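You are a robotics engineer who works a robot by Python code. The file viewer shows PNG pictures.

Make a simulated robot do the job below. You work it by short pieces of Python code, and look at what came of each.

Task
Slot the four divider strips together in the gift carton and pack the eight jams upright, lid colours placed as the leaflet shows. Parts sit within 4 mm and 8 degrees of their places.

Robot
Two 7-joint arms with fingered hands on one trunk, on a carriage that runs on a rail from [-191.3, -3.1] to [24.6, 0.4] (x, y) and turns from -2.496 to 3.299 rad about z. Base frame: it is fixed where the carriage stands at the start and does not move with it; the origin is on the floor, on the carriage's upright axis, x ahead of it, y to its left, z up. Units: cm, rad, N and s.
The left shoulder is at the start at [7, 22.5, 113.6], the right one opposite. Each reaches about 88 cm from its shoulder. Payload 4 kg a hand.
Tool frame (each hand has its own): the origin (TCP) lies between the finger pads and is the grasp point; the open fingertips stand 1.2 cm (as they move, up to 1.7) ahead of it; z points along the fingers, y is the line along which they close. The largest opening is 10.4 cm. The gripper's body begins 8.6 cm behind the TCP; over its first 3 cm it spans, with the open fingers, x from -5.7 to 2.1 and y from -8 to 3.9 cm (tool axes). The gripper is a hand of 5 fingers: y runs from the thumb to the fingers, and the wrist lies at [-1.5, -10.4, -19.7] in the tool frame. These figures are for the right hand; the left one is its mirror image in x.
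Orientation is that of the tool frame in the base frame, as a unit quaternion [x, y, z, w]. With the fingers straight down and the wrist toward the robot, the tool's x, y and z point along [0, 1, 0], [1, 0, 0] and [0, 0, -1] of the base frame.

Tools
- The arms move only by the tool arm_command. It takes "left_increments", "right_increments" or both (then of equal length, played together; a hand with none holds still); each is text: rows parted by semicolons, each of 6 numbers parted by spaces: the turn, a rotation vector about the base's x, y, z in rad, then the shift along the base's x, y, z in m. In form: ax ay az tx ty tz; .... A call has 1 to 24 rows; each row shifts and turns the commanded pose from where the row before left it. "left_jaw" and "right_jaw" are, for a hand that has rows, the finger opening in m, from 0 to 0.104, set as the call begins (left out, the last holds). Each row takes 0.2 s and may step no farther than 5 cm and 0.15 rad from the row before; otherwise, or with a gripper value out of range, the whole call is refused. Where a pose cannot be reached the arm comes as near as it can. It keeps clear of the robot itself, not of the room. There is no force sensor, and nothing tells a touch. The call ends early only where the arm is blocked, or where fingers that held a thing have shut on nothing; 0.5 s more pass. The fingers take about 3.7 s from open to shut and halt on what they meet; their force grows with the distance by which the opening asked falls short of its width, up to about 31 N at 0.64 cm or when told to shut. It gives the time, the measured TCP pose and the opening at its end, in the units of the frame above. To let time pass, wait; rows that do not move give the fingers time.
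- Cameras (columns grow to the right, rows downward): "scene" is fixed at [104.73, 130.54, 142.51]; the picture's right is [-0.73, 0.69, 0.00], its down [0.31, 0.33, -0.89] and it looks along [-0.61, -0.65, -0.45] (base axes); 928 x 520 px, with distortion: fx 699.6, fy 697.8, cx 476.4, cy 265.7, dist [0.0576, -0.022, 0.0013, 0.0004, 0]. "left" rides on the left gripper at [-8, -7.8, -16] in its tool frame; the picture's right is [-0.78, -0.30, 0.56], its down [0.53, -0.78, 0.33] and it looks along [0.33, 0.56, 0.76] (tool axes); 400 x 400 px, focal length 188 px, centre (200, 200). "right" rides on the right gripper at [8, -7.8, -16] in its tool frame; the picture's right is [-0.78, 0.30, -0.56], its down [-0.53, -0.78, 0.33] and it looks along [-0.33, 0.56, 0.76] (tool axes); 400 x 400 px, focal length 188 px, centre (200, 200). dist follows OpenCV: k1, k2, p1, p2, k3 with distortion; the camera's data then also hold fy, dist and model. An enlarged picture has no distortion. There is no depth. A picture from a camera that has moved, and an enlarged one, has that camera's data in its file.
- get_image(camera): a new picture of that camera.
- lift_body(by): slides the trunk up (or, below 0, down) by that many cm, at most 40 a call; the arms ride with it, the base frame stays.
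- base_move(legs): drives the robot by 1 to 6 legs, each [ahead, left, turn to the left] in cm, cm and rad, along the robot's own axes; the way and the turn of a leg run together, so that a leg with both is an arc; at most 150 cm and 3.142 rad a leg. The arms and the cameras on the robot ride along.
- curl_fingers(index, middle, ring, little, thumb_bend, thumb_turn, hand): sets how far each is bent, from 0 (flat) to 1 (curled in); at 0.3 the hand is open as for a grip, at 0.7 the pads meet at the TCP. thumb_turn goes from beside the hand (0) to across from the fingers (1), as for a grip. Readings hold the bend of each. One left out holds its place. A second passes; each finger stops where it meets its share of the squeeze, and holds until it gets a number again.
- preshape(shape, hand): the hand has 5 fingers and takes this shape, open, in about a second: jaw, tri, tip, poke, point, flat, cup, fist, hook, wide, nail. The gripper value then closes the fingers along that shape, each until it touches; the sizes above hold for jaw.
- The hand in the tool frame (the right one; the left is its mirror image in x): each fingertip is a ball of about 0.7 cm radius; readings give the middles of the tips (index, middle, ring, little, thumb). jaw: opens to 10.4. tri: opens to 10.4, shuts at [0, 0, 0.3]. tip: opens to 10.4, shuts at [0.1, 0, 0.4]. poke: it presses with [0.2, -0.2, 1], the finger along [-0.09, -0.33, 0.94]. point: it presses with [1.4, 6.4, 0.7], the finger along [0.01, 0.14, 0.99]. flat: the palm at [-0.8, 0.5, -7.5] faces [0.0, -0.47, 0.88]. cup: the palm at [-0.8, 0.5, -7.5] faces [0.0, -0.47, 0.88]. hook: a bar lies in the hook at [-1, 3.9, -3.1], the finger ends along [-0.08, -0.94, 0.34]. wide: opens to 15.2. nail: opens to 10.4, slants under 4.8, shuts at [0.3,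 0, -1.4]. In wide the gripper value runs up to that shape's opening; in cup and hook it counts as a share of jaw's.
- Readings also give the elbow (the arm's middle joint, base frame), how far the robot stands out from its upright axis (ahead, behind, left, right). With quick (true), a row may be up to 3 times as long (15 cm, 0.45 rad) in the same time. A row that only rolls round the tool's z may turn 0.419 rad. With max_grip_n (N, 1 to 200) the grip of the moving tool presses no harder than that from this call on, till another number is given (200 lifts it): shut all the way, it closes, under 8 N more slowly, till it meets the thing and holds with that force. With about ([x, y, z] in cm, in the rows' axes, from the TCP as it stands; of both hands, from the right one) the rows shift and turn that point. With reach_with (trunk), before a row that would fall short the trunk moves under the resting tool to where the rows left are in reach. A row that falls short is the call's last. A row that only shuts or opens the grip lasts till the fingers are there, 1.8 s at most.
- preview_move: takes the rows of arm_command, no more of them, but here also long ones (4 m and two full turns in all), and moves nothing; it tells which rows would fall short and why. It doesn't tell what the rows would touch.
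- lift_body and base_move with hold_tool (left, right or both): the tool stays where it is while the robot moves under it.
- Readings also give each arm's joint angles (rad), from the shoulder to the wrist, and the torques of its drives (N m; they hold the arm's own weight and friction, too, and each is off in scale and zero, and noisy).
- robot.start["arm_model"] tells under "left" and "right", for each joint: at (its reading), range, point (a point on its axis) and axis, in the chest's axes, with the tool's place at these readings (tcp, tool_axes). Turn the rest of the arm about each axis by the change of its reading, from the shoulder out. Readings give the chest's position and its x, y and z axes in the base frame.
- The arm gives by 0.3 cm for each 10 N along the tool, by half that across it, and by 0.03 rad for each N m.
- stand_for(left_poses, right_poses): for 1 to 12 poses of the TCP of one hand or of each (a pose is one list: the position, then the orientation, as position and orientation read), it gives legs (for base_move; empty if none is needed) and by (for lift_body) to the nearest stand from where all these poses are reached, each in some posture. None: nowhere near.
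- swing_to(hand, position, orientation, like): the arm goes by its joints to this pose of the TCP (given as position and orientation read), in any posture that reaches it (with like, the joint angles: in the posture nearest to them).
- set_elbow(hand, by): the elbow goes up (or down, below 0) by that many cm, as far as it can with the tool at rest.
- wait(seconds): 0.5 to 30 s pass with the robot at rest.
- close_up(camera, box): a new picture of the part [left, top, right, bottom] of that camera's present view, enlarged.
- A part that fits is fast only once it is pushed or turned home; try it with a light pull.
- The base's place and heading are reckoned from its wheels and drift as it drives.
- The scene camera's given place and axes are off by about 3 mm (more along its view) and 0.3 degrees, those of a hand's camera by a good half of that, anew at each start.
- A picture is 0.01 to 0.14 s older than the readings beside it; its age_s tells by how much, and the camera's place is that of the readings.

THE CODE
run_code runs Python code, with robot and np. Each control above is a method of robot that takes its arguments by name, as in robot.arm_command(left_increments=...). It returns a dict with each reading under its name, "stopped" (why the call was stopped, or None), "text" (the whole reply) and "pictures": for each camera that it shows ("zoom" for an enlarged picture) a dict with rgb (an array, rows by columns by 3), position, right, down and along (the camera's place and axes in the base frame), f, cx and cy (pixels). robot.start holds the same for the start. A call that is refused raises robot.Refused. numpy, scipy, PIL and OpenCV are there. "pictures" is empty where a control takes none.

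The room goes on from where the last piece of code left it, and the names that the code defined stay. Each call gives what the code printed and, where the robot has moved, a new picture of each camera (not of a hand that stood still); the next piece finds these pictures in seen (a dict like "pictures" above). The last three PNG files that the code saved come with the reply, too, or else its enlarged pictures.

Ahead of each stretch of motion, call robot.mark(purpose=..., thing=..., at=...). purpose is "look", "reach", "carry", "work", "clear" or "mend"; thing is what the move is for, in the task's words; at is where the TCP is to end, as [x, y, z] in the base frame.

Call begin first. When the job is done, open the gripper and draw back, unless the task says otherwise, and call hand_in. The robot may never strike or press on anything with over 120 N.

Request:
begin()

```text
The code runs in /workdir/runs/start0.
t: 0.0
left_position: [38.3, 49.4, 114.5]
left_orientation: [0.708, 0.706, 0.0, 0.0]
left_gripper_width: 10.34
left_shape: jaw
left_bend: [0.3, 0.3, 0.3, 0.3, 0.3, 0.97]
left_fingertips: [[-0.59, 5.77, 0.27], [1.12, 5.92, 0.41], [2.84, 5.98, 0.02], [4.25, 5.69, -1.92], [0.01, -5.9, 0.23]]
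left_joint angles: [-0.133, 1.419, 0.988, 1.932, 1.541, -1.799, 0.241]
left_joint torques: [5.74, 14.27, 4.85, -0.92, -0.28, 0.89, 0.07]
left_elbow: [7.61, 56.27, 109.91]
right_position: [61.98, 7.77, 110.73]
right_orientation: [0.707, 0.707, 0.0, 0.0]
right_gripper_width: 10.36
right_shape: jaw
right_bend: [0.3, 0.3, 0.3, 0.3, 0.3, 0.97]
right_fingertips: [[0.53, 5.7, 0.28], [-1.13, 5.92, 0.43], [-2.78, 5.95, 0.0], [-4.28, 5.7, -1.86], [0.05, -5.98, 0.23]]
right_joint angles: [1.819, 0.059, -1.4, 1.264, -1.991, 1.581, -1.974]
right_joint torques: [18.01, 2.65, 8.48, -2.25, -0.66, -0.47, -0.16]
right_elbow: [39.88, -22.46, 122.49]
trunk travel left (down, up): [-63.1, 30.9]
robot x, y, heading: [0.03, -0.21, 0.0]
stands out: [69.6, 213.6, 62.5, 29.4]
chest position: [0.12, 0.02, 113.55]
chest axes: [[1.0, 0.0, 0.0], [0.0, 1.0, 0.0], [0.0, 0.0, 1.0]]
at 0 s; pictures: scene, right, left
```

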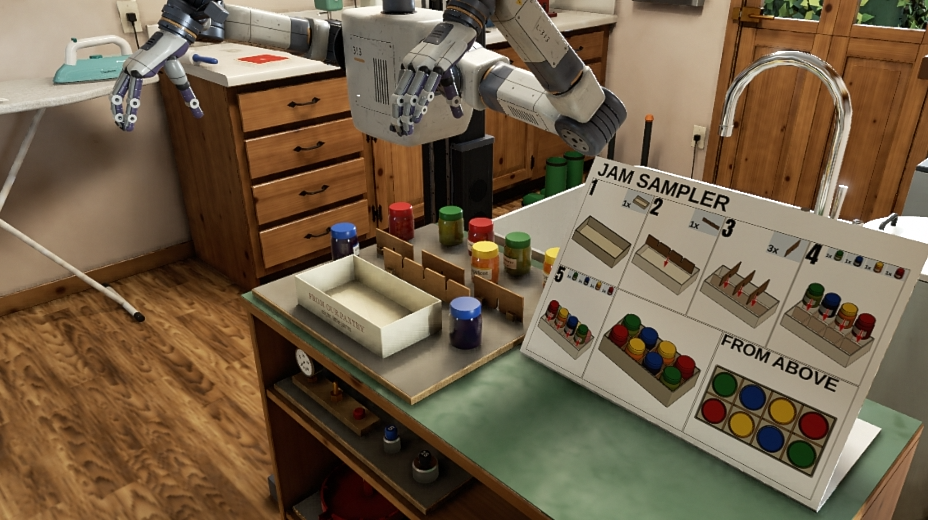

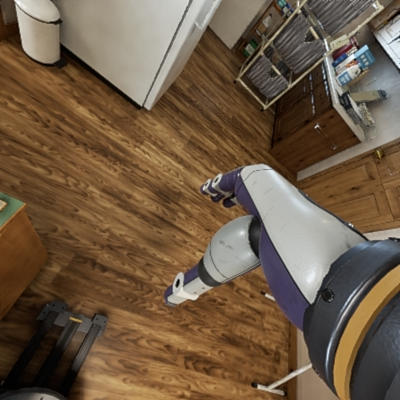

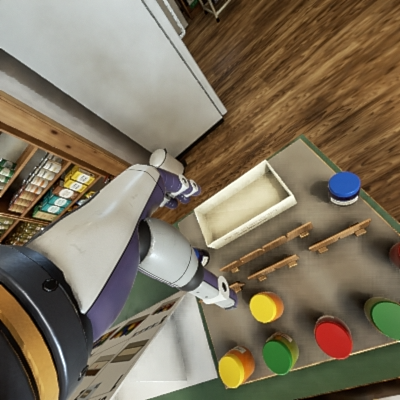

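```python
import json
from PIL import Image
print({k:(v if k not in('pictures','text') else '...') for k,v in robot.start.items()})
for k,p in robot.start['pictures'].items():
    print(k,{a:(b if a!='rgb' else b.shape) for a,b in p.items()})
r=robot.close_up(camera='scene',box=[520,150,928,520])
z=r['pictures']['zoom']; print({a:(b if a!='rgb' else b.shape) for a,b in z.items()})
Image.fromarray(z['rgb']).save('a.png')
r=robot.close_up(camera='scene',box=[280,180,580,410])
z=r['pictures']['zoom']; Image.fromarray(z['rgb']).save('b.png'); zs0=z
r=robot.close_up(camera='left',box=[180,140,400,400])
z=r['pictures']['zoom']; Image.fromarray(z['rgb']).save('c.png'); zl0=z
print({a:(b if a!='rgb' else b.shape) for a,b in z.items()})
```

```text
{'stopped': None, 'text': '...', 't': 0.0, 'left_position': [38.3, 49.4, 114.5], 'left_orientation': [0.708, 0.706, 0.0, 0.0], 'left_gripper_width': 10.34, 'left_shape': 'jaw', 'left_bend': [0.3, 0.3, 0.3, 0.3, 0.3, 0.97], 'left_fingertips': [[-0.59, 5.77, 0.27], [1.12, 5.92, 0.41], [2.84, 5.98, 0.02], [4.25, 5.69, -1.92], [0.01, -5.9, 0.23]], 'left_joint angles': [-0.133, 1.419, 0.988, 1.932, 1.541, -1.799, 0.241], 'left_joint torques': [5.74, 14.27, 4.85, -0.92, -0.28, 0.89, 0.07], 'left_elbow': [7.61, 56.27, 109.91], 'right_position': [61.98, 7.77, 110.73], 'right_orientation': [0.707, 0.707, 0.0, 0.0], 'right_gripper_width': 10.36, 'right_shape': 'jaw', 'right_bend': [0.3, 0.3, 0.3, 0.3, 0.3, 0.97], 'right_fingertips': [[0.53, 5.7, 0.28], [-1.13, 5.92, 0.43], [-2.78, 5.95, 0.0], [-4.28, 5.7, -1.86], [0.05, -5.98, 0.23]], 'right_joint angles': [1.819, 0.059, -1.4, 1.264, -1.991, 1.581, -1.974], 'right_joint torques': [18.01, 2.65, 8.48, -2.25, -0.66, -0.47, -0.16], 'right_elbow': [39.88, -22.46, 122.49], 'trunk travel left (down, up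)': [-63.1, 30.9], 'robot x, y, heading': [0.03, -0.21, 0.0], 'stands out': [69.6, 213.6, 62.5, 29.4], 'chest position': [0.12, 0.02, 113.55], 'chest axes': [[1.0, 0.0, 0.0], [0.0, 1.0, 0.0], [0.0, 0.0, 1.0]], 'pictures': '...', 'arm_model': {'left': {'at': [-0.13299, 1.41965, 0.98855, 1.9326, 1.54147, -1.79909, 0.23998], 'range': [[-1.15192, 2.96706], [-0.40143, 2.56563], [-2.56563, 2.56563], [0.03491, 2.51327], [-2.86234, 2.86234], [-2.00713, 2.00713], [-3.00197, 3.00197]], 'point': [[7.0, 15.5, 0.0], [7.0, 22.5, 0.0], [6.79, 32.58, -1.52], [7.63, 56.36, -3.58], [14.4, 55.92, 4.34], [27.87, 50.87, 20.67], [31.18, 50.87, 16.27]], 'axis': [[0.0, -1.0, 0.0], [0.9912, 0.0, -0.1325], [0.02, -0.9886, 0.1493], [0.7558, -0.0828, -0.6495], [-0.6192, 0.2322, -0.7501], [-0.1907, -0.9711, -0.1432], [-0.6018, 0.0004, 0.7986]], 'slides': [False, False, False, False, False, False, False], 'tcp': [38.31, 49.36, 0.94], 'tool_axes': [[0.0009, 1.0, 0.0002], [1.0, -0.0009, 0.0], [0.0, 0.0002, -1.0]]}, 'right': {'at': [1.81898, 0.05864, -1.40028, 1.26327, -1.99229, 1.58162, -1.97327], 'range': [[-1.15192, 2.96706], [-0.40143, 2.56563], [-2.56563, 2.56563], [0.03491, 2.51327], [-2.86234, 2.86234], [-2.00713, 2.00713], [-3.00197, 3.00197]], 'point': [[7.0, -15.5, 0.0], [7.0, -22.5, 0.0], [16.87, -23.1, 2.5], [39.93, -22.53, 8.69], [44.9, -13.81, 11.55], [51.57, 6.21, 16.87], [54.88, 6.21, 12.48]], 'axis': [[0.0, -1.0, 0.0], [0.2456, 0.0, -0.9694], [0.9677, -0.0586, 0.2452], [-0.2517, -0.1693, 0.9529], [0.3065, 0.9199, 0.2444], [-0.7347, 0.3919, -0.5537], [0.6018, -0.0001, -0.7986]], 'slides': [False, False, False, False, False, False, False], 'tcp': [62.02, 7.71, -2.85], 'tool_axes': [[0.0003, 1.0, 0.0001], [1.0, -0.0003, 0.0], [0.0, 0.0001, -1.0]]}}}
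scene {'position': array([104.73, 130.54, 142.51]), 'right': array([-0.7254,  0.6883,  0.    ]), 'down': array([ 0.3097,  0.3264, -0.893 ]), 'along': array([-0.6147, -0.6478, -0.45  ]), 'f': 699.6, 'cx': 476.4, 'cy': 265.7, 'fy': 697.8, 'dist': array([ 0.0576, -0.022 ,  0.0013,  0.0004,  0.    ]), 'model': 'radial', 'age_s': 0.043, 'rgb': (520, 928, 3)}
right {'position': array([ 54.36,  15.73, 126.82]), 'right': array([ 0.2974, -0.7767,  0.5553]), 'down': array([-0.7767, -0.5351, -0.3324]), 'along': array([ 0.5552, -0.3325, -0.7624]), 'f': 188.2, 'cx': 200.0, 'cy': 200.0, 'age_s': 0.026, 'rgb': (400, 400, 3)}
left {'position': array([ 30.49,  41.32, 130.48]), 'right': array([-0.297 , -0.7756, -0.557 ]), 'down': array([-0.7764,  0.5357, -0.3321]), 'along': array([ 0.5559,  0.3338, -0.7613]), 'f': 188.2, 'cx': 200.0, 'cy': 200.0, 'age_s': 0.032, 'rgb': (400, 400, 3)}
{'position': array([104.73, 130.54, 142.51]), 'right': array([-0.7254,  0.6883,  0.    ]), 'down': array([ 0.3097,  0.3264, -0.893 ]), 'along': array([-0.6147, -0.6478, -0.45  ]), 'f': 983.8, 'cx': 261.3, 'cy': 162.9, 'age_s': 0.043, 'rgb': (518, 928, 3)}
{'position': array([ 30.49,  41.32, 130.48]), 'right': array([-0.297 , -0.7756, -0.557 ]), 'down': array([-0.7764,  0.5357, -0.3321]), 'along': array([ 0.5559,  0.3338, -0.7613]), 'f': 289.6, 'cx': 92.3, 'cy': 92.3, 'age_s': 0.032, 'rgb': (400, 400, 3)}
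at 0 s; pictures: a.png, b.png, c.png
```

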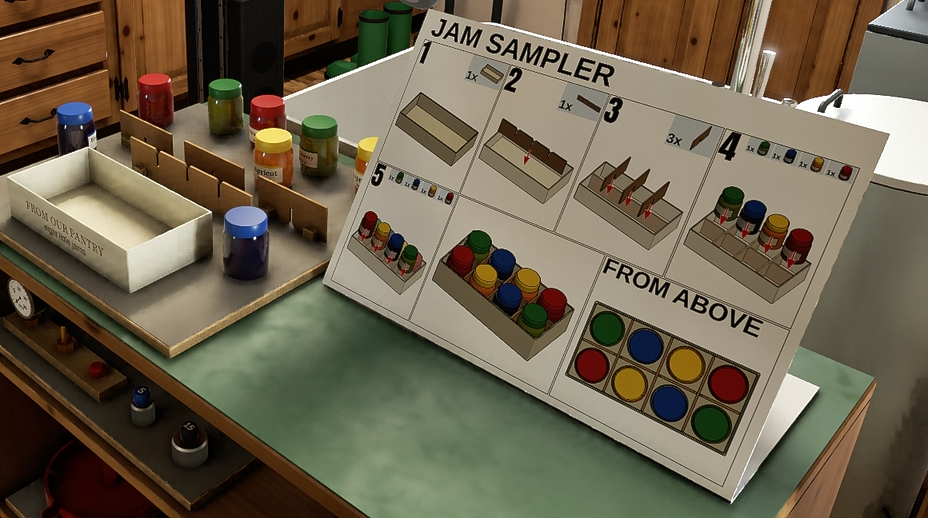

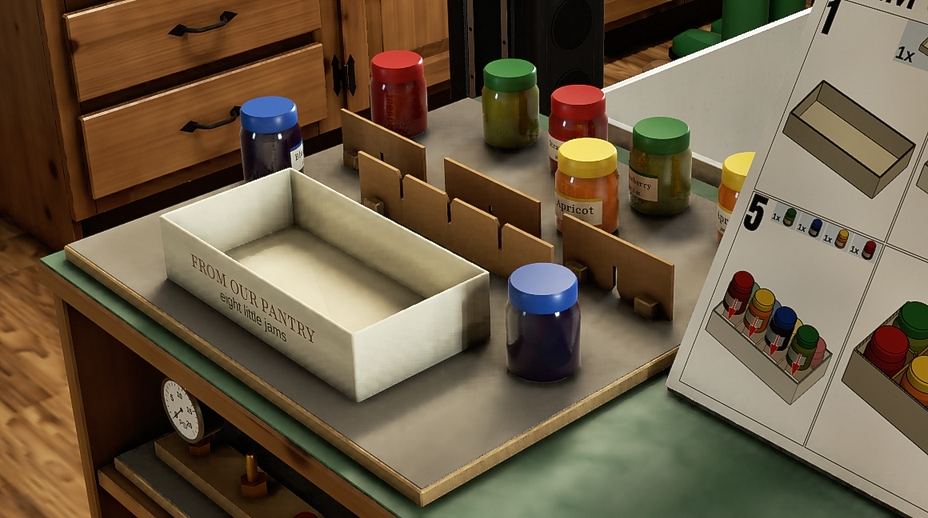

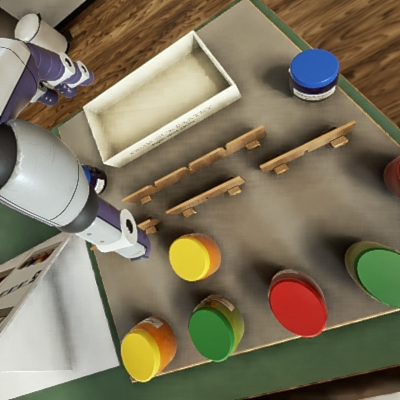

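```python
def zoom(cam,box,name=None,scale=1):
    r=robot.close_up(camera=cam,box=box); z=r['pictures']['zoom']
    if name:
        im=Image.fromarray(z['rgb'])
        if scale!=1: im=im.resize((im.width*scale,im.height*scale),Image.LANCZOS)
        im.save(name)
    return z
zs1=zoom('scene',[365,215,535,325],'a.png')
zs2=zoom('scene',[280,245,480,365],'b.png')
zs3=zoom('scene',[560,170,780,330],'c.png')
for z in (zs1,zs2): print({a:(b if a!='rgb' else b.shape) for a,b in z.items()})
```

```text
{'position': array([104.73, 130.54, 142.51]), 'right': array([-0.7254,  0.6883,  0.    ]), 'down': array([ 0.3097,  0.3264, -0.893 ]), 'along': array([-0.6147, -0.6478, -0.45  ]), 'f': 3289.3, 'cx': 587.7, 'cy': 238.9, 'age_s': 0.043, 'rgb': (518, 928, 3)}
{'position': array([104.73, 130.54, 142.51]), 'right': array([-0.7254,  0.6883,  0.    ]), 'down': array([ 0.3097,  0.3264, -0.893 ]), 'along': array([-0.6147, -0.6478, -0.45  ]), 'f': 3018.5, 'cx': 878.1, 'cy': 89.5, 'age_s': 0.043, 'rgb': (518, 928, 3)}
at 0 s; pictures: a.png, b.png, c.png
```

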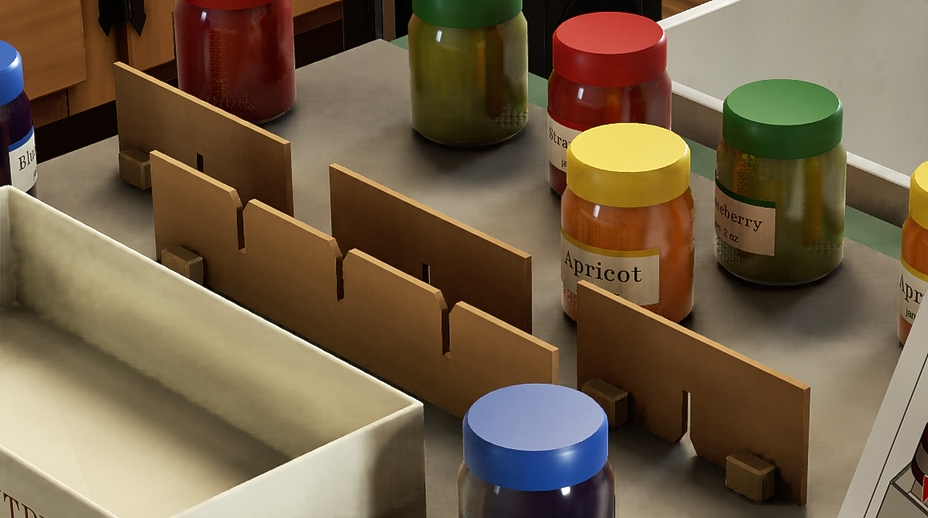

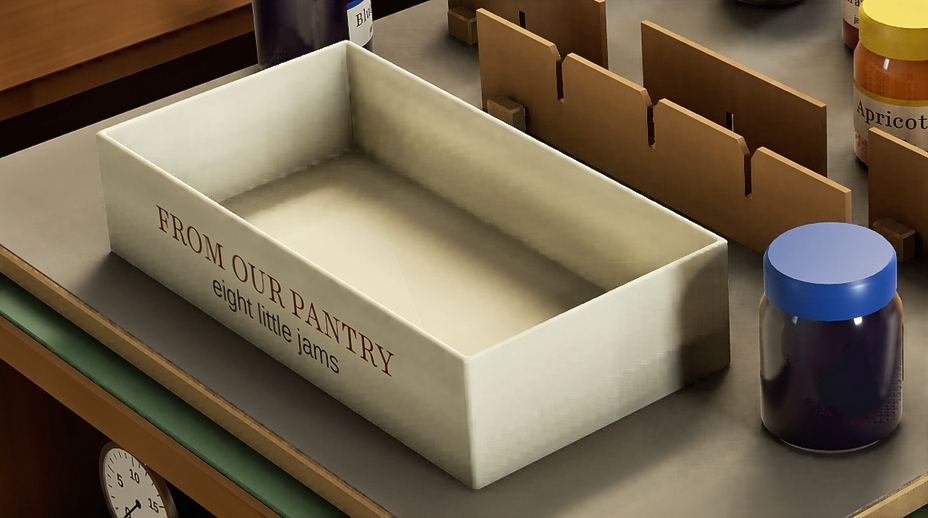

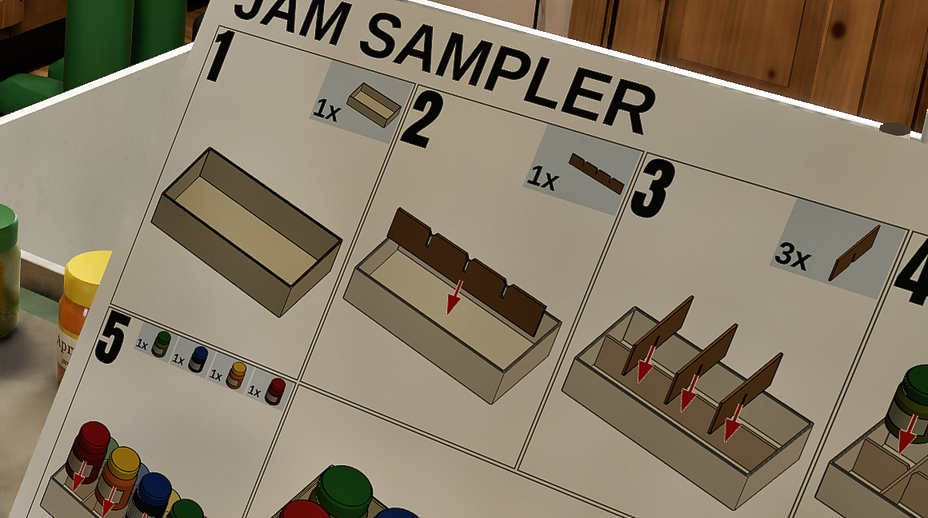

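```python
import cv2, time
from scipy.spatial.transform import Rotation as R
def mosaic(cam,box,S=5):
    # virtual pinhole picture, S times enlarged, of the box (pixel units of undistorted camera)
    l,t,r_,b=box
    if cam=='scene': tw,th=928/S*0.93,518/S*0.93; f0,cx0,cy0=699.6,476.4,265.7; W0,H0=928,520; bw,bh=928/S,518/S
    else: tw=th=400/S*0.95; f0,cx0,cy0=188.2,200,200; W0=H0=400; bw=bh=400/S
    W=int((r_-l)*S);H=int((b-t)*S)
    F=f0*S;CX=(cx0-l)*S;CY=(cy0-t)*S
    out=np.zeros((H,W,3),np.float32);wt=np.zeros((H,W),np.float32)
    nx=int(np.ceil((r_-l)/tw));ny=int(np.ceil((b-t)/th))
    for i in range(nx):
        for j in range(ny):
            cxx=l+(i+.5)*(r_-l)/nx; cyy=t+(j+.5)*(b-t)/ny
            x0=min(max(cxx-bw/2,0),W0-bw);y0=min(max(cyy-bh/2,0),H0-bh)
            z=zoom(cam,[int(round(x0)),int(round(y0)),int(round(x0+bw)),int(round(y0+bh))])
            s=F/z['f']
            M=np.array([[s,0,CX-s*z['cx']+(s-1)*0.5],[0,s,CY-s*z['cy']+(s-1)*0.5]])
            im=cv2.warpAffine(z['rgb'].astype(np.float32),M,(W,H),flags=cv2.INTER_LINEAR,borderMode=cv2.BORDER_REPLICATE)
            m=np.zeros(z['rgb'].shape[:2],np.float32);m[1:-1,1:-1]=1
            m=cv2.distanceTransform(m.astype(np.uint8),cv2.DIST_L2,3)
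            m=cv2.warpAffine(np.minimum(m,15)+1e-3,M,(W,H))
            out+=im*m[...,None];wt+=m
    out=(out/np.maximum(wt,1e-6)[...,None]).clip(0,255).astype(np.uint8)
    d=dict(z);d.update(rgb=out,f=F,cx=CX,cy=CY);return d
def ray(c,u,v):
    d=c['along']+c['right']*(u-c['cx'])/c['f']+c['down']*(v-c['cy'])/c.get('fy',c['f'])
    return np.array(c['position'],float),d/np.linalg.norm(d)
def proj(c,P):
    P=np.asarray(P,float)-c['position']
    z=P@c['along']
    return np.stack([c['cx']+c['f']*(P@c['right'])/z,c['cy']+c.get('fy',c['f'])*(P@c['down'])/z],-1)
def onz(c,u,v,z):
    o,d=ray(c,u,v);return o+d*(z-o[2])/d[2]
def tri(*obs):
    A=np.zeros((3,3));b=np.zeros(3);rs=[]
    for c,u,v in obs:
        o,d=ray(c,u,v);M=np.eye(3)-np.outer(d,d);A+=M;b+=M@o;rs.append((o,M))
    p=np.linalg.solve(A,b)
    return p.round(2),[round(float(np.linalg.norm(M@(p-o))),2) for o,M in rs]
def save(c,name): Image.fromarray(c['rgb']).save(name)
t0=time.time()
mL0=mosaic('left',[180,140,400,400],5); save(mL0,'a.png')
mS0=mosaic('scene',[270,190,570,410],5); save(mS0,'b.png')
print(time.time()-t0, robot.get_image(camera='scene')['t'] if 't' in robot.get_image(camera='scene') else '')
```

```text
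12.078736066818237
at 0 s; pictures: a.png, b.png
```

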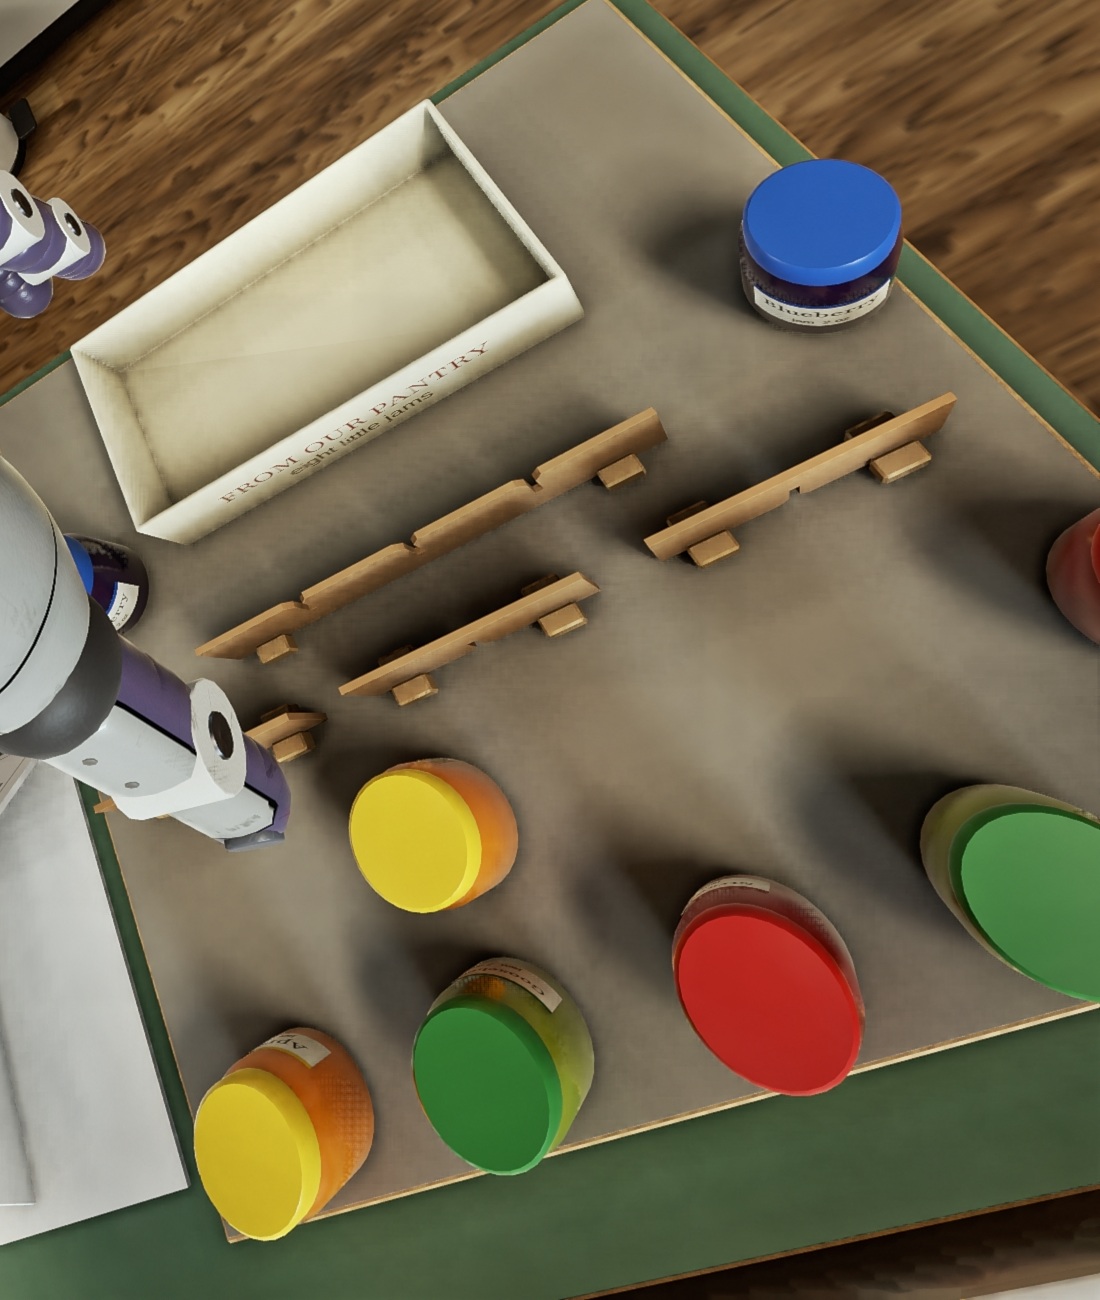

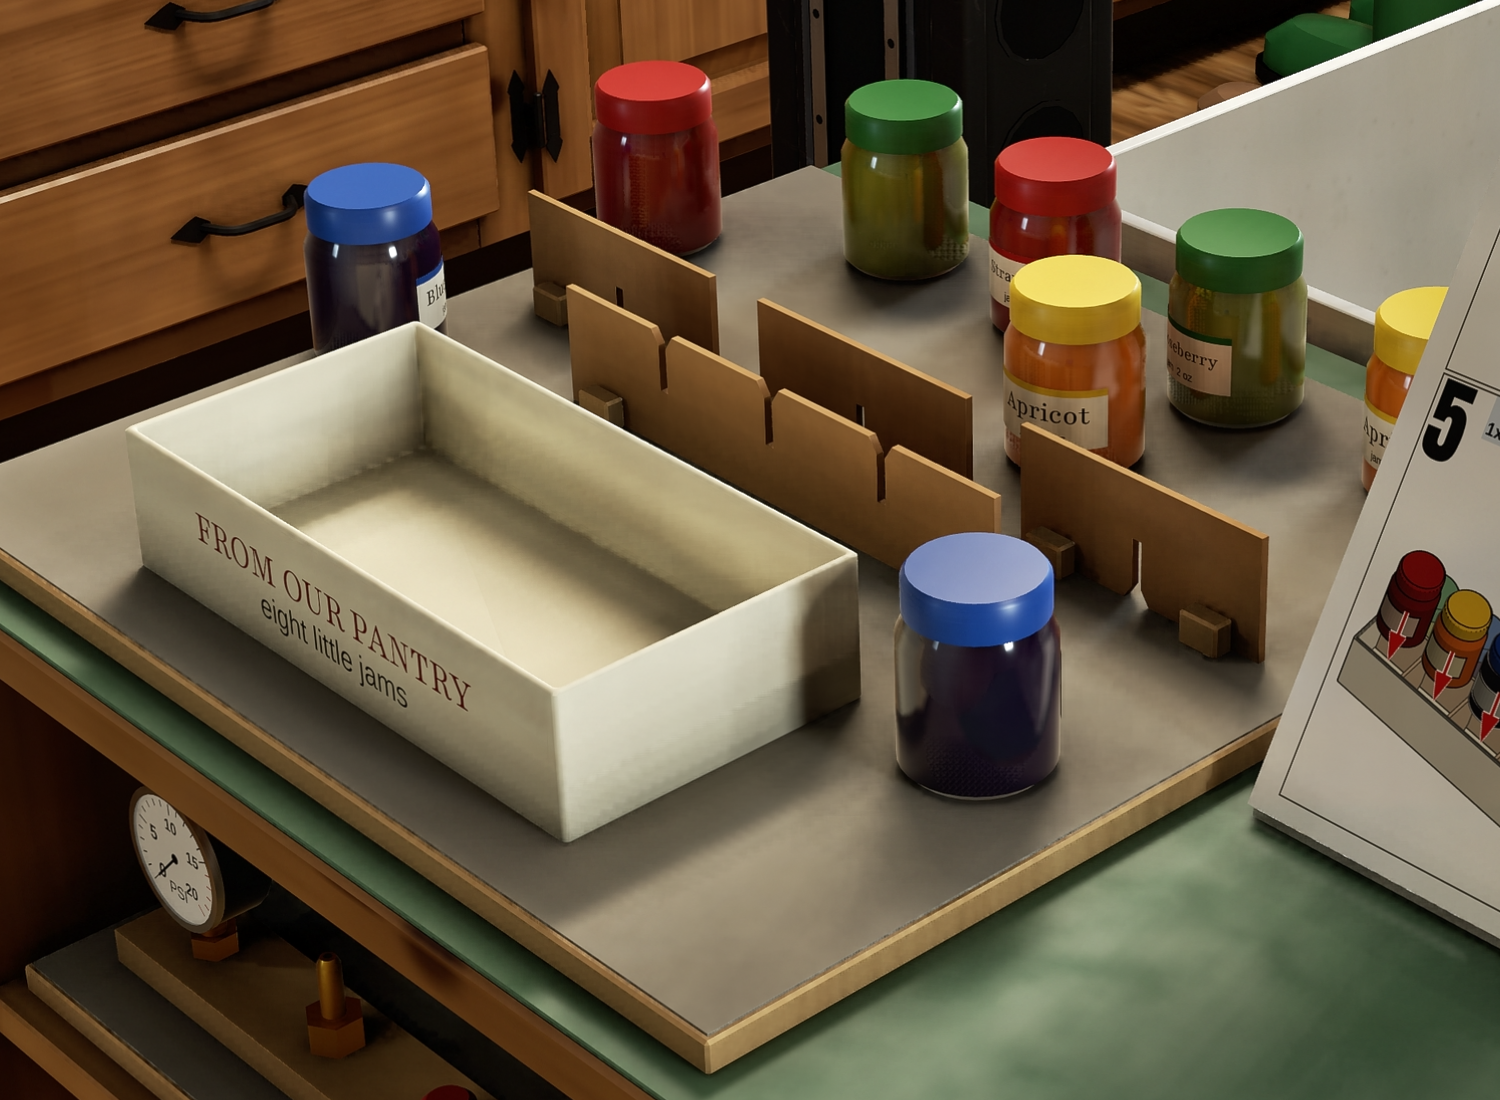

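```python
pts={'A':((127,430),(428,100)),'B':((418,322),(565,277)),'C':((857,555),(138,530)),'D':((557,694),(71,348)),
'Cb':((860,699),(188,544)),
'L0':((570,287),(652,410)),'L1':((998,497),(197,652)),
'S1a':((531,192),(952,395)),'S1b':((714,277),(645,542)),'S2a':((761,299),(578,574)),'S2b':((969,397),(341,690)),'S3a':((1025,424),(290,714)),'S3b':((1266,537),(96,808)),
'blue1':((367,185),(822,211)),'yel1':((1075,282),(409,842)),'red2':((1055,159),(768,1005)),'grn2':((1240,233),(482,1090))}
for k,(a,b) in pts.items(): print(k,tri((mS0,*a),(mL0,*b)))
```

```text
A (array([57.85, 39.16, 91.08]), [0.14, 0.14])
B (array([46.72, 39.04, 91.14]), [0.18, 0.18])
C (array([46.44, 61.22, 91.07]), [0.24, 0.24])
D (array([57.52, 61.36, 91.08]), [0.2, 0.2])
Cb (array([46.46, 61.22, 86.06]), [0.22, 0.22])
L0 (array([40.65, 39.37, 90.56]), [0.18, 0.18])
L1 (array([40.27, 60.74, 90.5 ]), [0.24, 0.24])
S1a (array([36.76, 31.79, 90.59]), [0.18, 0.18])
S1b (array([36.6 , 42.23, 90.6 ]), [0.23, 0.23])
S2a (array([36.58, 44.81, 90.61]), [0.22, 0.22])
S2b (array([36.37, 55.17, 90.54]), [0.24, 0.24])
S3a (array([36.33, 57.71, 90.47]), [0.29, 0.29])
S3b (array([36.18, 68.22, 90.49]), [0.27, 0.27])
blue1 (array([43.41, 31.3 , 92.75]), [0.2, 0.2])
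yel1 (array([30.72, 54.38, 92.58]), [0.18, 0.18])
red2 (array([23.98, 46.4 , 92.6 ]), [0.17, 0.17])
grn2 (array([23.86, 55.48, 92.58]), [0.19, 0.19])
at 0 s; pictures: none, as the robot has not moved
```

```python
from PIL import ImageDraw
def crops(c,centers,name,half=40,k=5,cols=4,marks=None,grid=10):
    # tiles round given pixel places, with tick labels in the picture's own pixel units (continuous coords)
    n=len(centers);rows=(n+cols-1)//cols;T=2*half*k
    out=Image.new('RGB',(cols*(T+4),rows*(T+4)),'white')
    src=Image.fromarray(c['rgb'])
    for i,(u,v) in enumerate(centers):
        u0=int(round(u))-half;v0=int(round(v))-half
        im=src.crop((u0,v0,u0+2*half,v0+2*half)).resize((T,T),Image.BICUBIC)
        d=ImageDraw.Draw(im)
        for g in range((u0//grid+1)*grid,u0+2*half,grid):
            d.line([((g-u0)*k,0),((g-u0)*k,6)],fill='cyan');d.text(((g-u0)*k-8,7),str(g),fill='cyan')
        for g in range((v0//grid+1)*grid,v0+2*half,grid):
            d.line([(0,(g-v0)*k),(6,(g-v0)*k)],fill='cyan');d.text((8,(g-v0)*k-5),str(g),fill='cyan')
        if marks is not None:
            for m in marks:
                m=np.atleast_2d(m)
                q=[((a-u0)*k,(b-v0)*k) for a,b in m]
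                if len(q)==1: x,y=q[0];d.ellipse([x-2,y-2,x+2,y+2],outline='red')
                else: d.line(q,fill=(0,255,0))
        out.paste(im,((i%cols)*(T+4),(i//cols)*(T+4)))
    out.save(name)
crops(mS0,[(127,430),(418,322),(857,555),(557,694),(570,287),(998,497),(665,355),(882,470),(1266,537),(1137,570),(1260,655),(567,835)],'a.png')
crops(mL0,[(428,100),(565,277),(138,530),(71,348),(652,420),(197,652),(530,480),(410,545),(300,600),(945,400),(650,542),(578,574)],'b.png')
sc=robot.start['pictures']['scene']
def und(u,v):
    K=np.array([[699.6,0,476.4],[0,697.8,265.7],[0,0,1]])
    p=cv2.undistortPoints(np.array([[[u,v]]],float),K,sc['dist'],P=K)[0,0];return p
for u,v in [(520,351),(817,511),(880,430)]: print(onz(sc,*und(u,v),85))
print(onz(mL0,188,1187,85),onz(mL0,75,780,85))
```

```text
[40.73232953 72.39684713 85.        ]
[ 39.8752839  114.87413493  85.        ]
[ 21.09797313 114.47657519  85.        ]
[22.26472902 72.25660924 85.        ] [38.81987768 72.4871709  85.        ]
at 0 s; pictures: a.png, b.png
```

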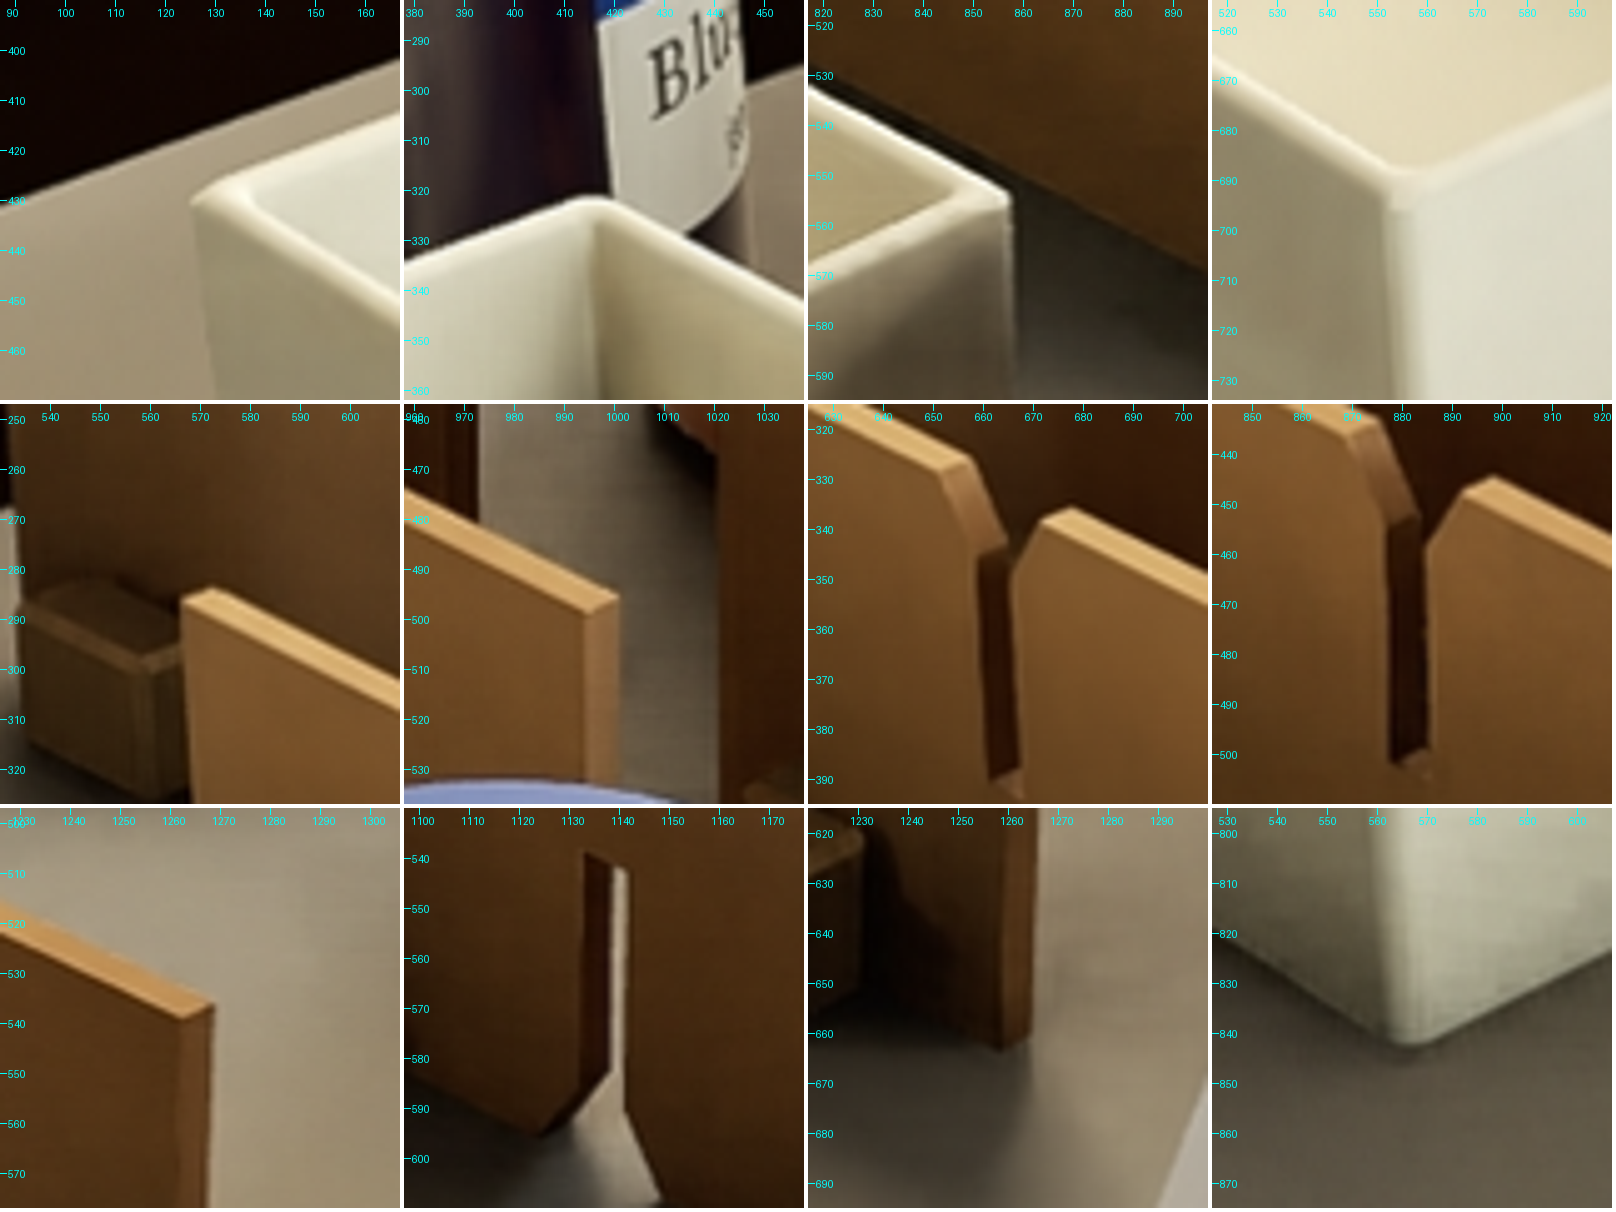

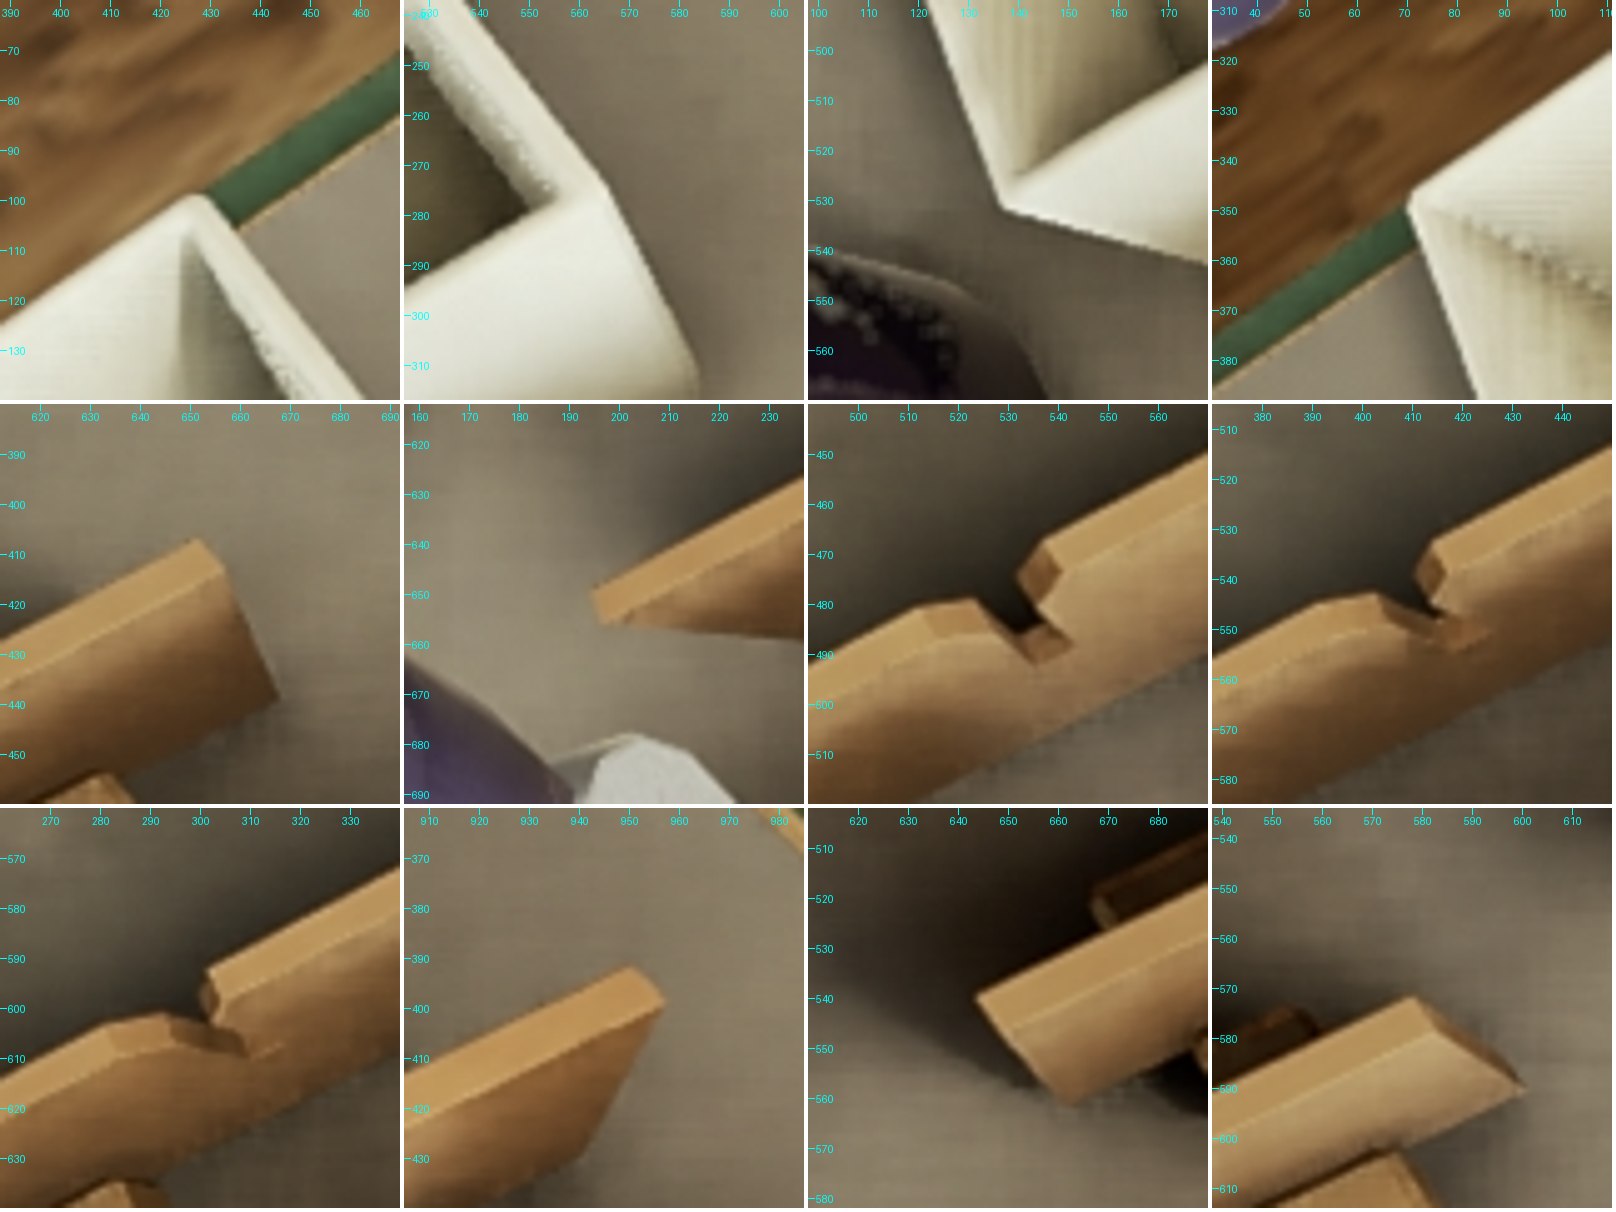

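```python
from scipy.optimize import least_squares
R0=R.from_matrix(np.array([[0,1,0],[1,0,0],[0,0,-1.]]))
def ori(yaw_deg): return R.from_euler('z',yaw_deg,degrees=True)*R0
def fmt(rows): return '; '.join(' '.join('%.5f'%x for x in r) for r in rows)
cmdP=np.array([38.3,49.4,114.5]);cmdR=R.from_quat([0.7074,0.7068,0,0])
def prev(wps):
    p,r=cmdP,cmdR;rows=[]
    for q,o in wps:
        q=np.array(q,float);rows.append(list((o*r.inv()).as_rotvec())+list((q-p)/100));p,r=q,o
    return robot.preview_move(left_increments=fmt(rows))['text']
print(prev([([40.4,52,90],ori(1)),([40.4,52,97],ori(1)),([52,52,97],ori(1)),([52,52,90],ori(1)),([52,52,97],ori(1)),([36.5,50,97],ori(1)),([36.5,50,90],ori(1)),([36.5,50,98],ori(1)),([52,50,98],ori(91)),([52,50,90],ori(91)),([52,44,90],ori(91)),([52,56,90],ori(91)),([36.5,37,90],ori(1)),([36.5,63,90],ori(1)),([24,63,92],ori(46)),([24,37,92],ori(46)),([30,28,92],ori(46)),([55,58,92],ori(46)),([55,42,92],ori(46))]))
print(prev([([36.5,50,98],ori(1)),([52,50,98],ori(-89)),([52,50,90],ori(-89))]))
for k,uv in {'blue1':(367,185),'red1':(653,82),'grn1':(904,101),'red2':(1055,159),'grn2':(1240,233),'yel1':(1075,282),'yel2':(1441,314),'blue2':(977,568)}.items(): print(k,onz(mS0,*uv,92.6).round(1))
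```

```text
left hand would fall short: row 16, 17, 18 (row 16: joint 4 at its end (1 is at the shoulder); short by 14.9 cm and 0.0 rad; another posture of the arm reaches the last pose; with reach_with the robot looks for a place from which the rows are in reach)
left fingertips at the last pose, as now bent (base frame): [[59.5, 45.7, 91.7], [58.3, 47.0, 91.6], [57.2, 48.2, 92.0], [55.9, 49.1, 93.9], [50.9, 37.7, 91.8]]
every row is in reach
left fingertips at the last pose, as now bent (base frame): [[51.5, 44.2, 89.7], [53.2, 44.1, 89.6], [54.9, 44.0, 90.0], [56.4, 44.3, 91.9], [51.9, 55.9, 89.8]]
blue1 [43.2 31.3 92.6]
red1 [29.7 30.5 92.6]
grn1 [24.1 38.5 92.6]
red2 [23.8 46.5 92.6]
grn2 [23.6 55.5 92.6]
yel1 [30.6 54.5 92.6]
yel2 [23.5 64.5 92.6]
blue2 [46.  66.4 92.6]
at 0 s; pictures: scene
```

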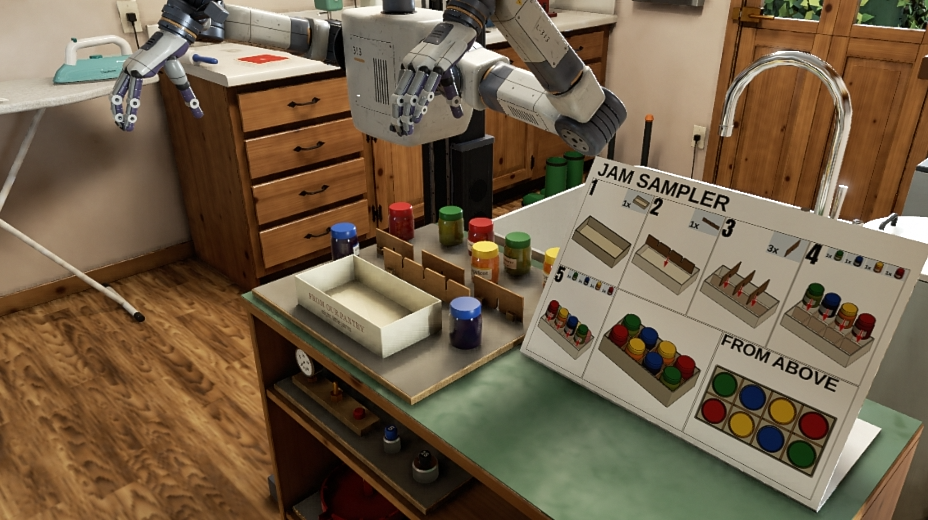

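```python
z=zoom('scene',[330,0,760,260],'a.png')
am=robot.start['arm_model']['left']
def fk(q,chest=np.array([0.12,0.02,113.55])):
    T=np.eye(4);pts=[]
    for i in range(7):
        p=np.array(am['point'][i]);a=np.array(am['axis'][i]);a=a/np.linalg.norm(a)
        pts.append(T[:3,:3]@p+T[:3,3]+chest)
        Rm=R.from_rotvec(a*(q[i]-am['at'][i])).as_matrix();M=np.eye(4);M[:3,:3]=Rm;M[:3,3]=p-Rm@p;T=T@M
    return T[:3,:3]@np.array(am['tcp'])+T[:3,3]+chest,R.from_matrix(T[:3,:3]@np.array(am['tool_axes']).T),np.array(pts)
lim=np.array(am['range'])
def ik(P,Rt,q0,chest):
    def f(q):
        p,r,_=fk(q,chest);return np.r_[p-P,30*(r*Rt.inv()).as_rotvec(),0.2*(q-q0)]
    s=least_squares(f,np.clip(q0,lim[:,0]+.01,lim[:,1]-.01),bounds=(lim[:,0],lim[:,1]));return s.x,np.linalg.norm(s.fun[:6])
for up in (15,25):
    ch=np.array([.12,.02,113.55+up]);q=np.array(am['at']);print('up',up)
    for P,y in [([38.3,49.4,114.5],0),([40.4,52,90],1),([52,52,90],1),([36.5,37,90],1),([36.5,37,97],1),([36.5,63,90],1),([52,56,90],91),([52,44,98],91),([55,58,92],46),([24,38.5,92],46),([24,38.5,100],46),([29.7,30.5,100],46),([23.5,64.5,92],46),([46,66.4,92],46)]:
        q,e=ik(np.array(P),ori(y),q,ch);print(P,y,q.round(2),round(e,2),fk(q,ch)[2][3].round(0))
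```

```text
up 15
[38.3, 49.4, 114.5] 0 [-0.31  1.05  0.93  2.13  1.28 -1.65  0.12] 0.0 [  4.  53. 113.]
[40.4, 52, 90] 1 [-0.4   0.72  0.55  1.86  0.94 -1.12 -0.19] 0.0 [ -1.  46. 105.]
[52, 52, 90] 1 [ 0.07  0.74  0.25  1.55  0.83 -1.16 -0.19] 0.0 [ 11.  46. 104.]
[36.5, 37, 90] 1 [-0.45  0.43  0.4   2.29  0.57 -1.28  0.03] 0.0 [ -5.  38. 100.]
[36.5, 37, 97] 1 [-0.38  0.53  0.49  2.41  0.68 -1.48  0.13] 0.0 [ -2.  41. 101.]
[36.5, 63, 90] 1 [-0.29  0.68  0.81  1.57  1.06 -1.27 -0.61] 0.0 [  1.  45. 104.]
[52, 56, 90] 91 [ 0.43  0.35  0.29  1.42 -0.41 -1.67  1.1 ] 0.01 [ 22.  35. 100.]
[52, 44, 98] 91 [ 0.48  0.2   0.15  1.72 -0.59 -2.01  1.06] 0.0 [ 24.  30. 100.]
[55, 58, 92] 46 [ 0.35  0.48  0.37  1.46  0.07 -1.36  0.37] 0.0 [ 19.  39. 101.]
[24, 38.5, 92] 46 [-0.64 -0.    0.53  2.51  0.05 -1.35  0.46] 3.1 [-12.  23. 100.]
[24, 38.5, 100] 46 [-0.25  0.13  0.76  2.51  0.22 -1.87  0.26] 8.03 [ 0. 28. 96.]
[29.7, 30.5, 100] 46 [-0.07  0.01  0.05  2.51 -0.49 -2.01  0.45] 6.65 [ 7. 23. 95.]
[23.5, 64.5, 92] 46 [-0.25  0.28  1.19  1.96  0.5  -1.46 -0.15] 0.0 [-0. 34. 97.]
[46, 66.4, 92] 46 [ 0.27  0.46  0.74  1.49  0.13 -1.36  0.03] 0.0 [ 16.  39. 100.]
up 25
[38.3, 49.4, 114.5] 0 [-0.45  0.88  0.82  2.13  1.12 -1.43  0.02] 0.0 [ -1.  50. 119.]
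[40.4, 52, 90] 1 [-0.34  0.61  0.42  1.64  0.89 -0.93 -0.35] 0.0 [ -0.  43. 112.]
[52, 52, 90] 1 [ 0.09  0.61  0.22  1.33  0.79 -0.96 -0.37] 0.0 [ 11.  42. 111.]
[36.5, 37, 90] 1 [-0.46  0.28  0.33  2.04  0.49 -1.02 -0.16] 0.0 [ -6.  33. 109.]
[36.5, 37, 97] 1 [-0.44  0.34  0.4   2.22  0.53 -1.22 -0.07] 0.0 [ -5.  35. 109.]
[36.5, 63, 90] 1 [-0.23  0.6   0.7   1.34  1.05 -1.08 -0.8 ] 0.0 [  2.  43. 112.]
[52, 56, 90] 91 [ 0.39  0.28  0.33  1.18 -0.48 -1.4   1.21] 0.01 [ 21.  33. 109.]
[52, 44, 98] 91 [ 0.37  0.11  0.21  1.57 -0.61 -1.75  1.18] 0.0 [ 21.  27. 108.]
[55, 58, 92] 46 [ 0.29  0.46  0.3   1.25  0.07 -1.08  0.45] 0.0 [ 18.  38. 110.]
[24, 38.5, 92] 46 [-0.74 -0.07  0.41  2.33 -0.09 -1.05  0.54] 0.0 [-14.  21. 112.]
[24, 38.5, 100] 46 [-0.72  0.03  0.46  2.51  0.   -1.29  0.55] 1.5 [-14.  24. 112.]
[29.7, 30.5, 100] 46 [-0.52 -0.11  0.11  2.51 -0.41 -1.45  0.58] 0.59 [ -8.  19. 108.]
[23.5, 64.5, 92] 46 [-0.6   0.4   0.87  1.76  0.59 -0.96  0.16] 0.01 [ -9.  37. 112.]
[46, 66.4, 92] 46 [ 0.09  0.57  0.51  1.28  0.28 -1.03  0.25] 0.0 [ 11.  42. 111.]
at 0 s; pictures: a.png
```

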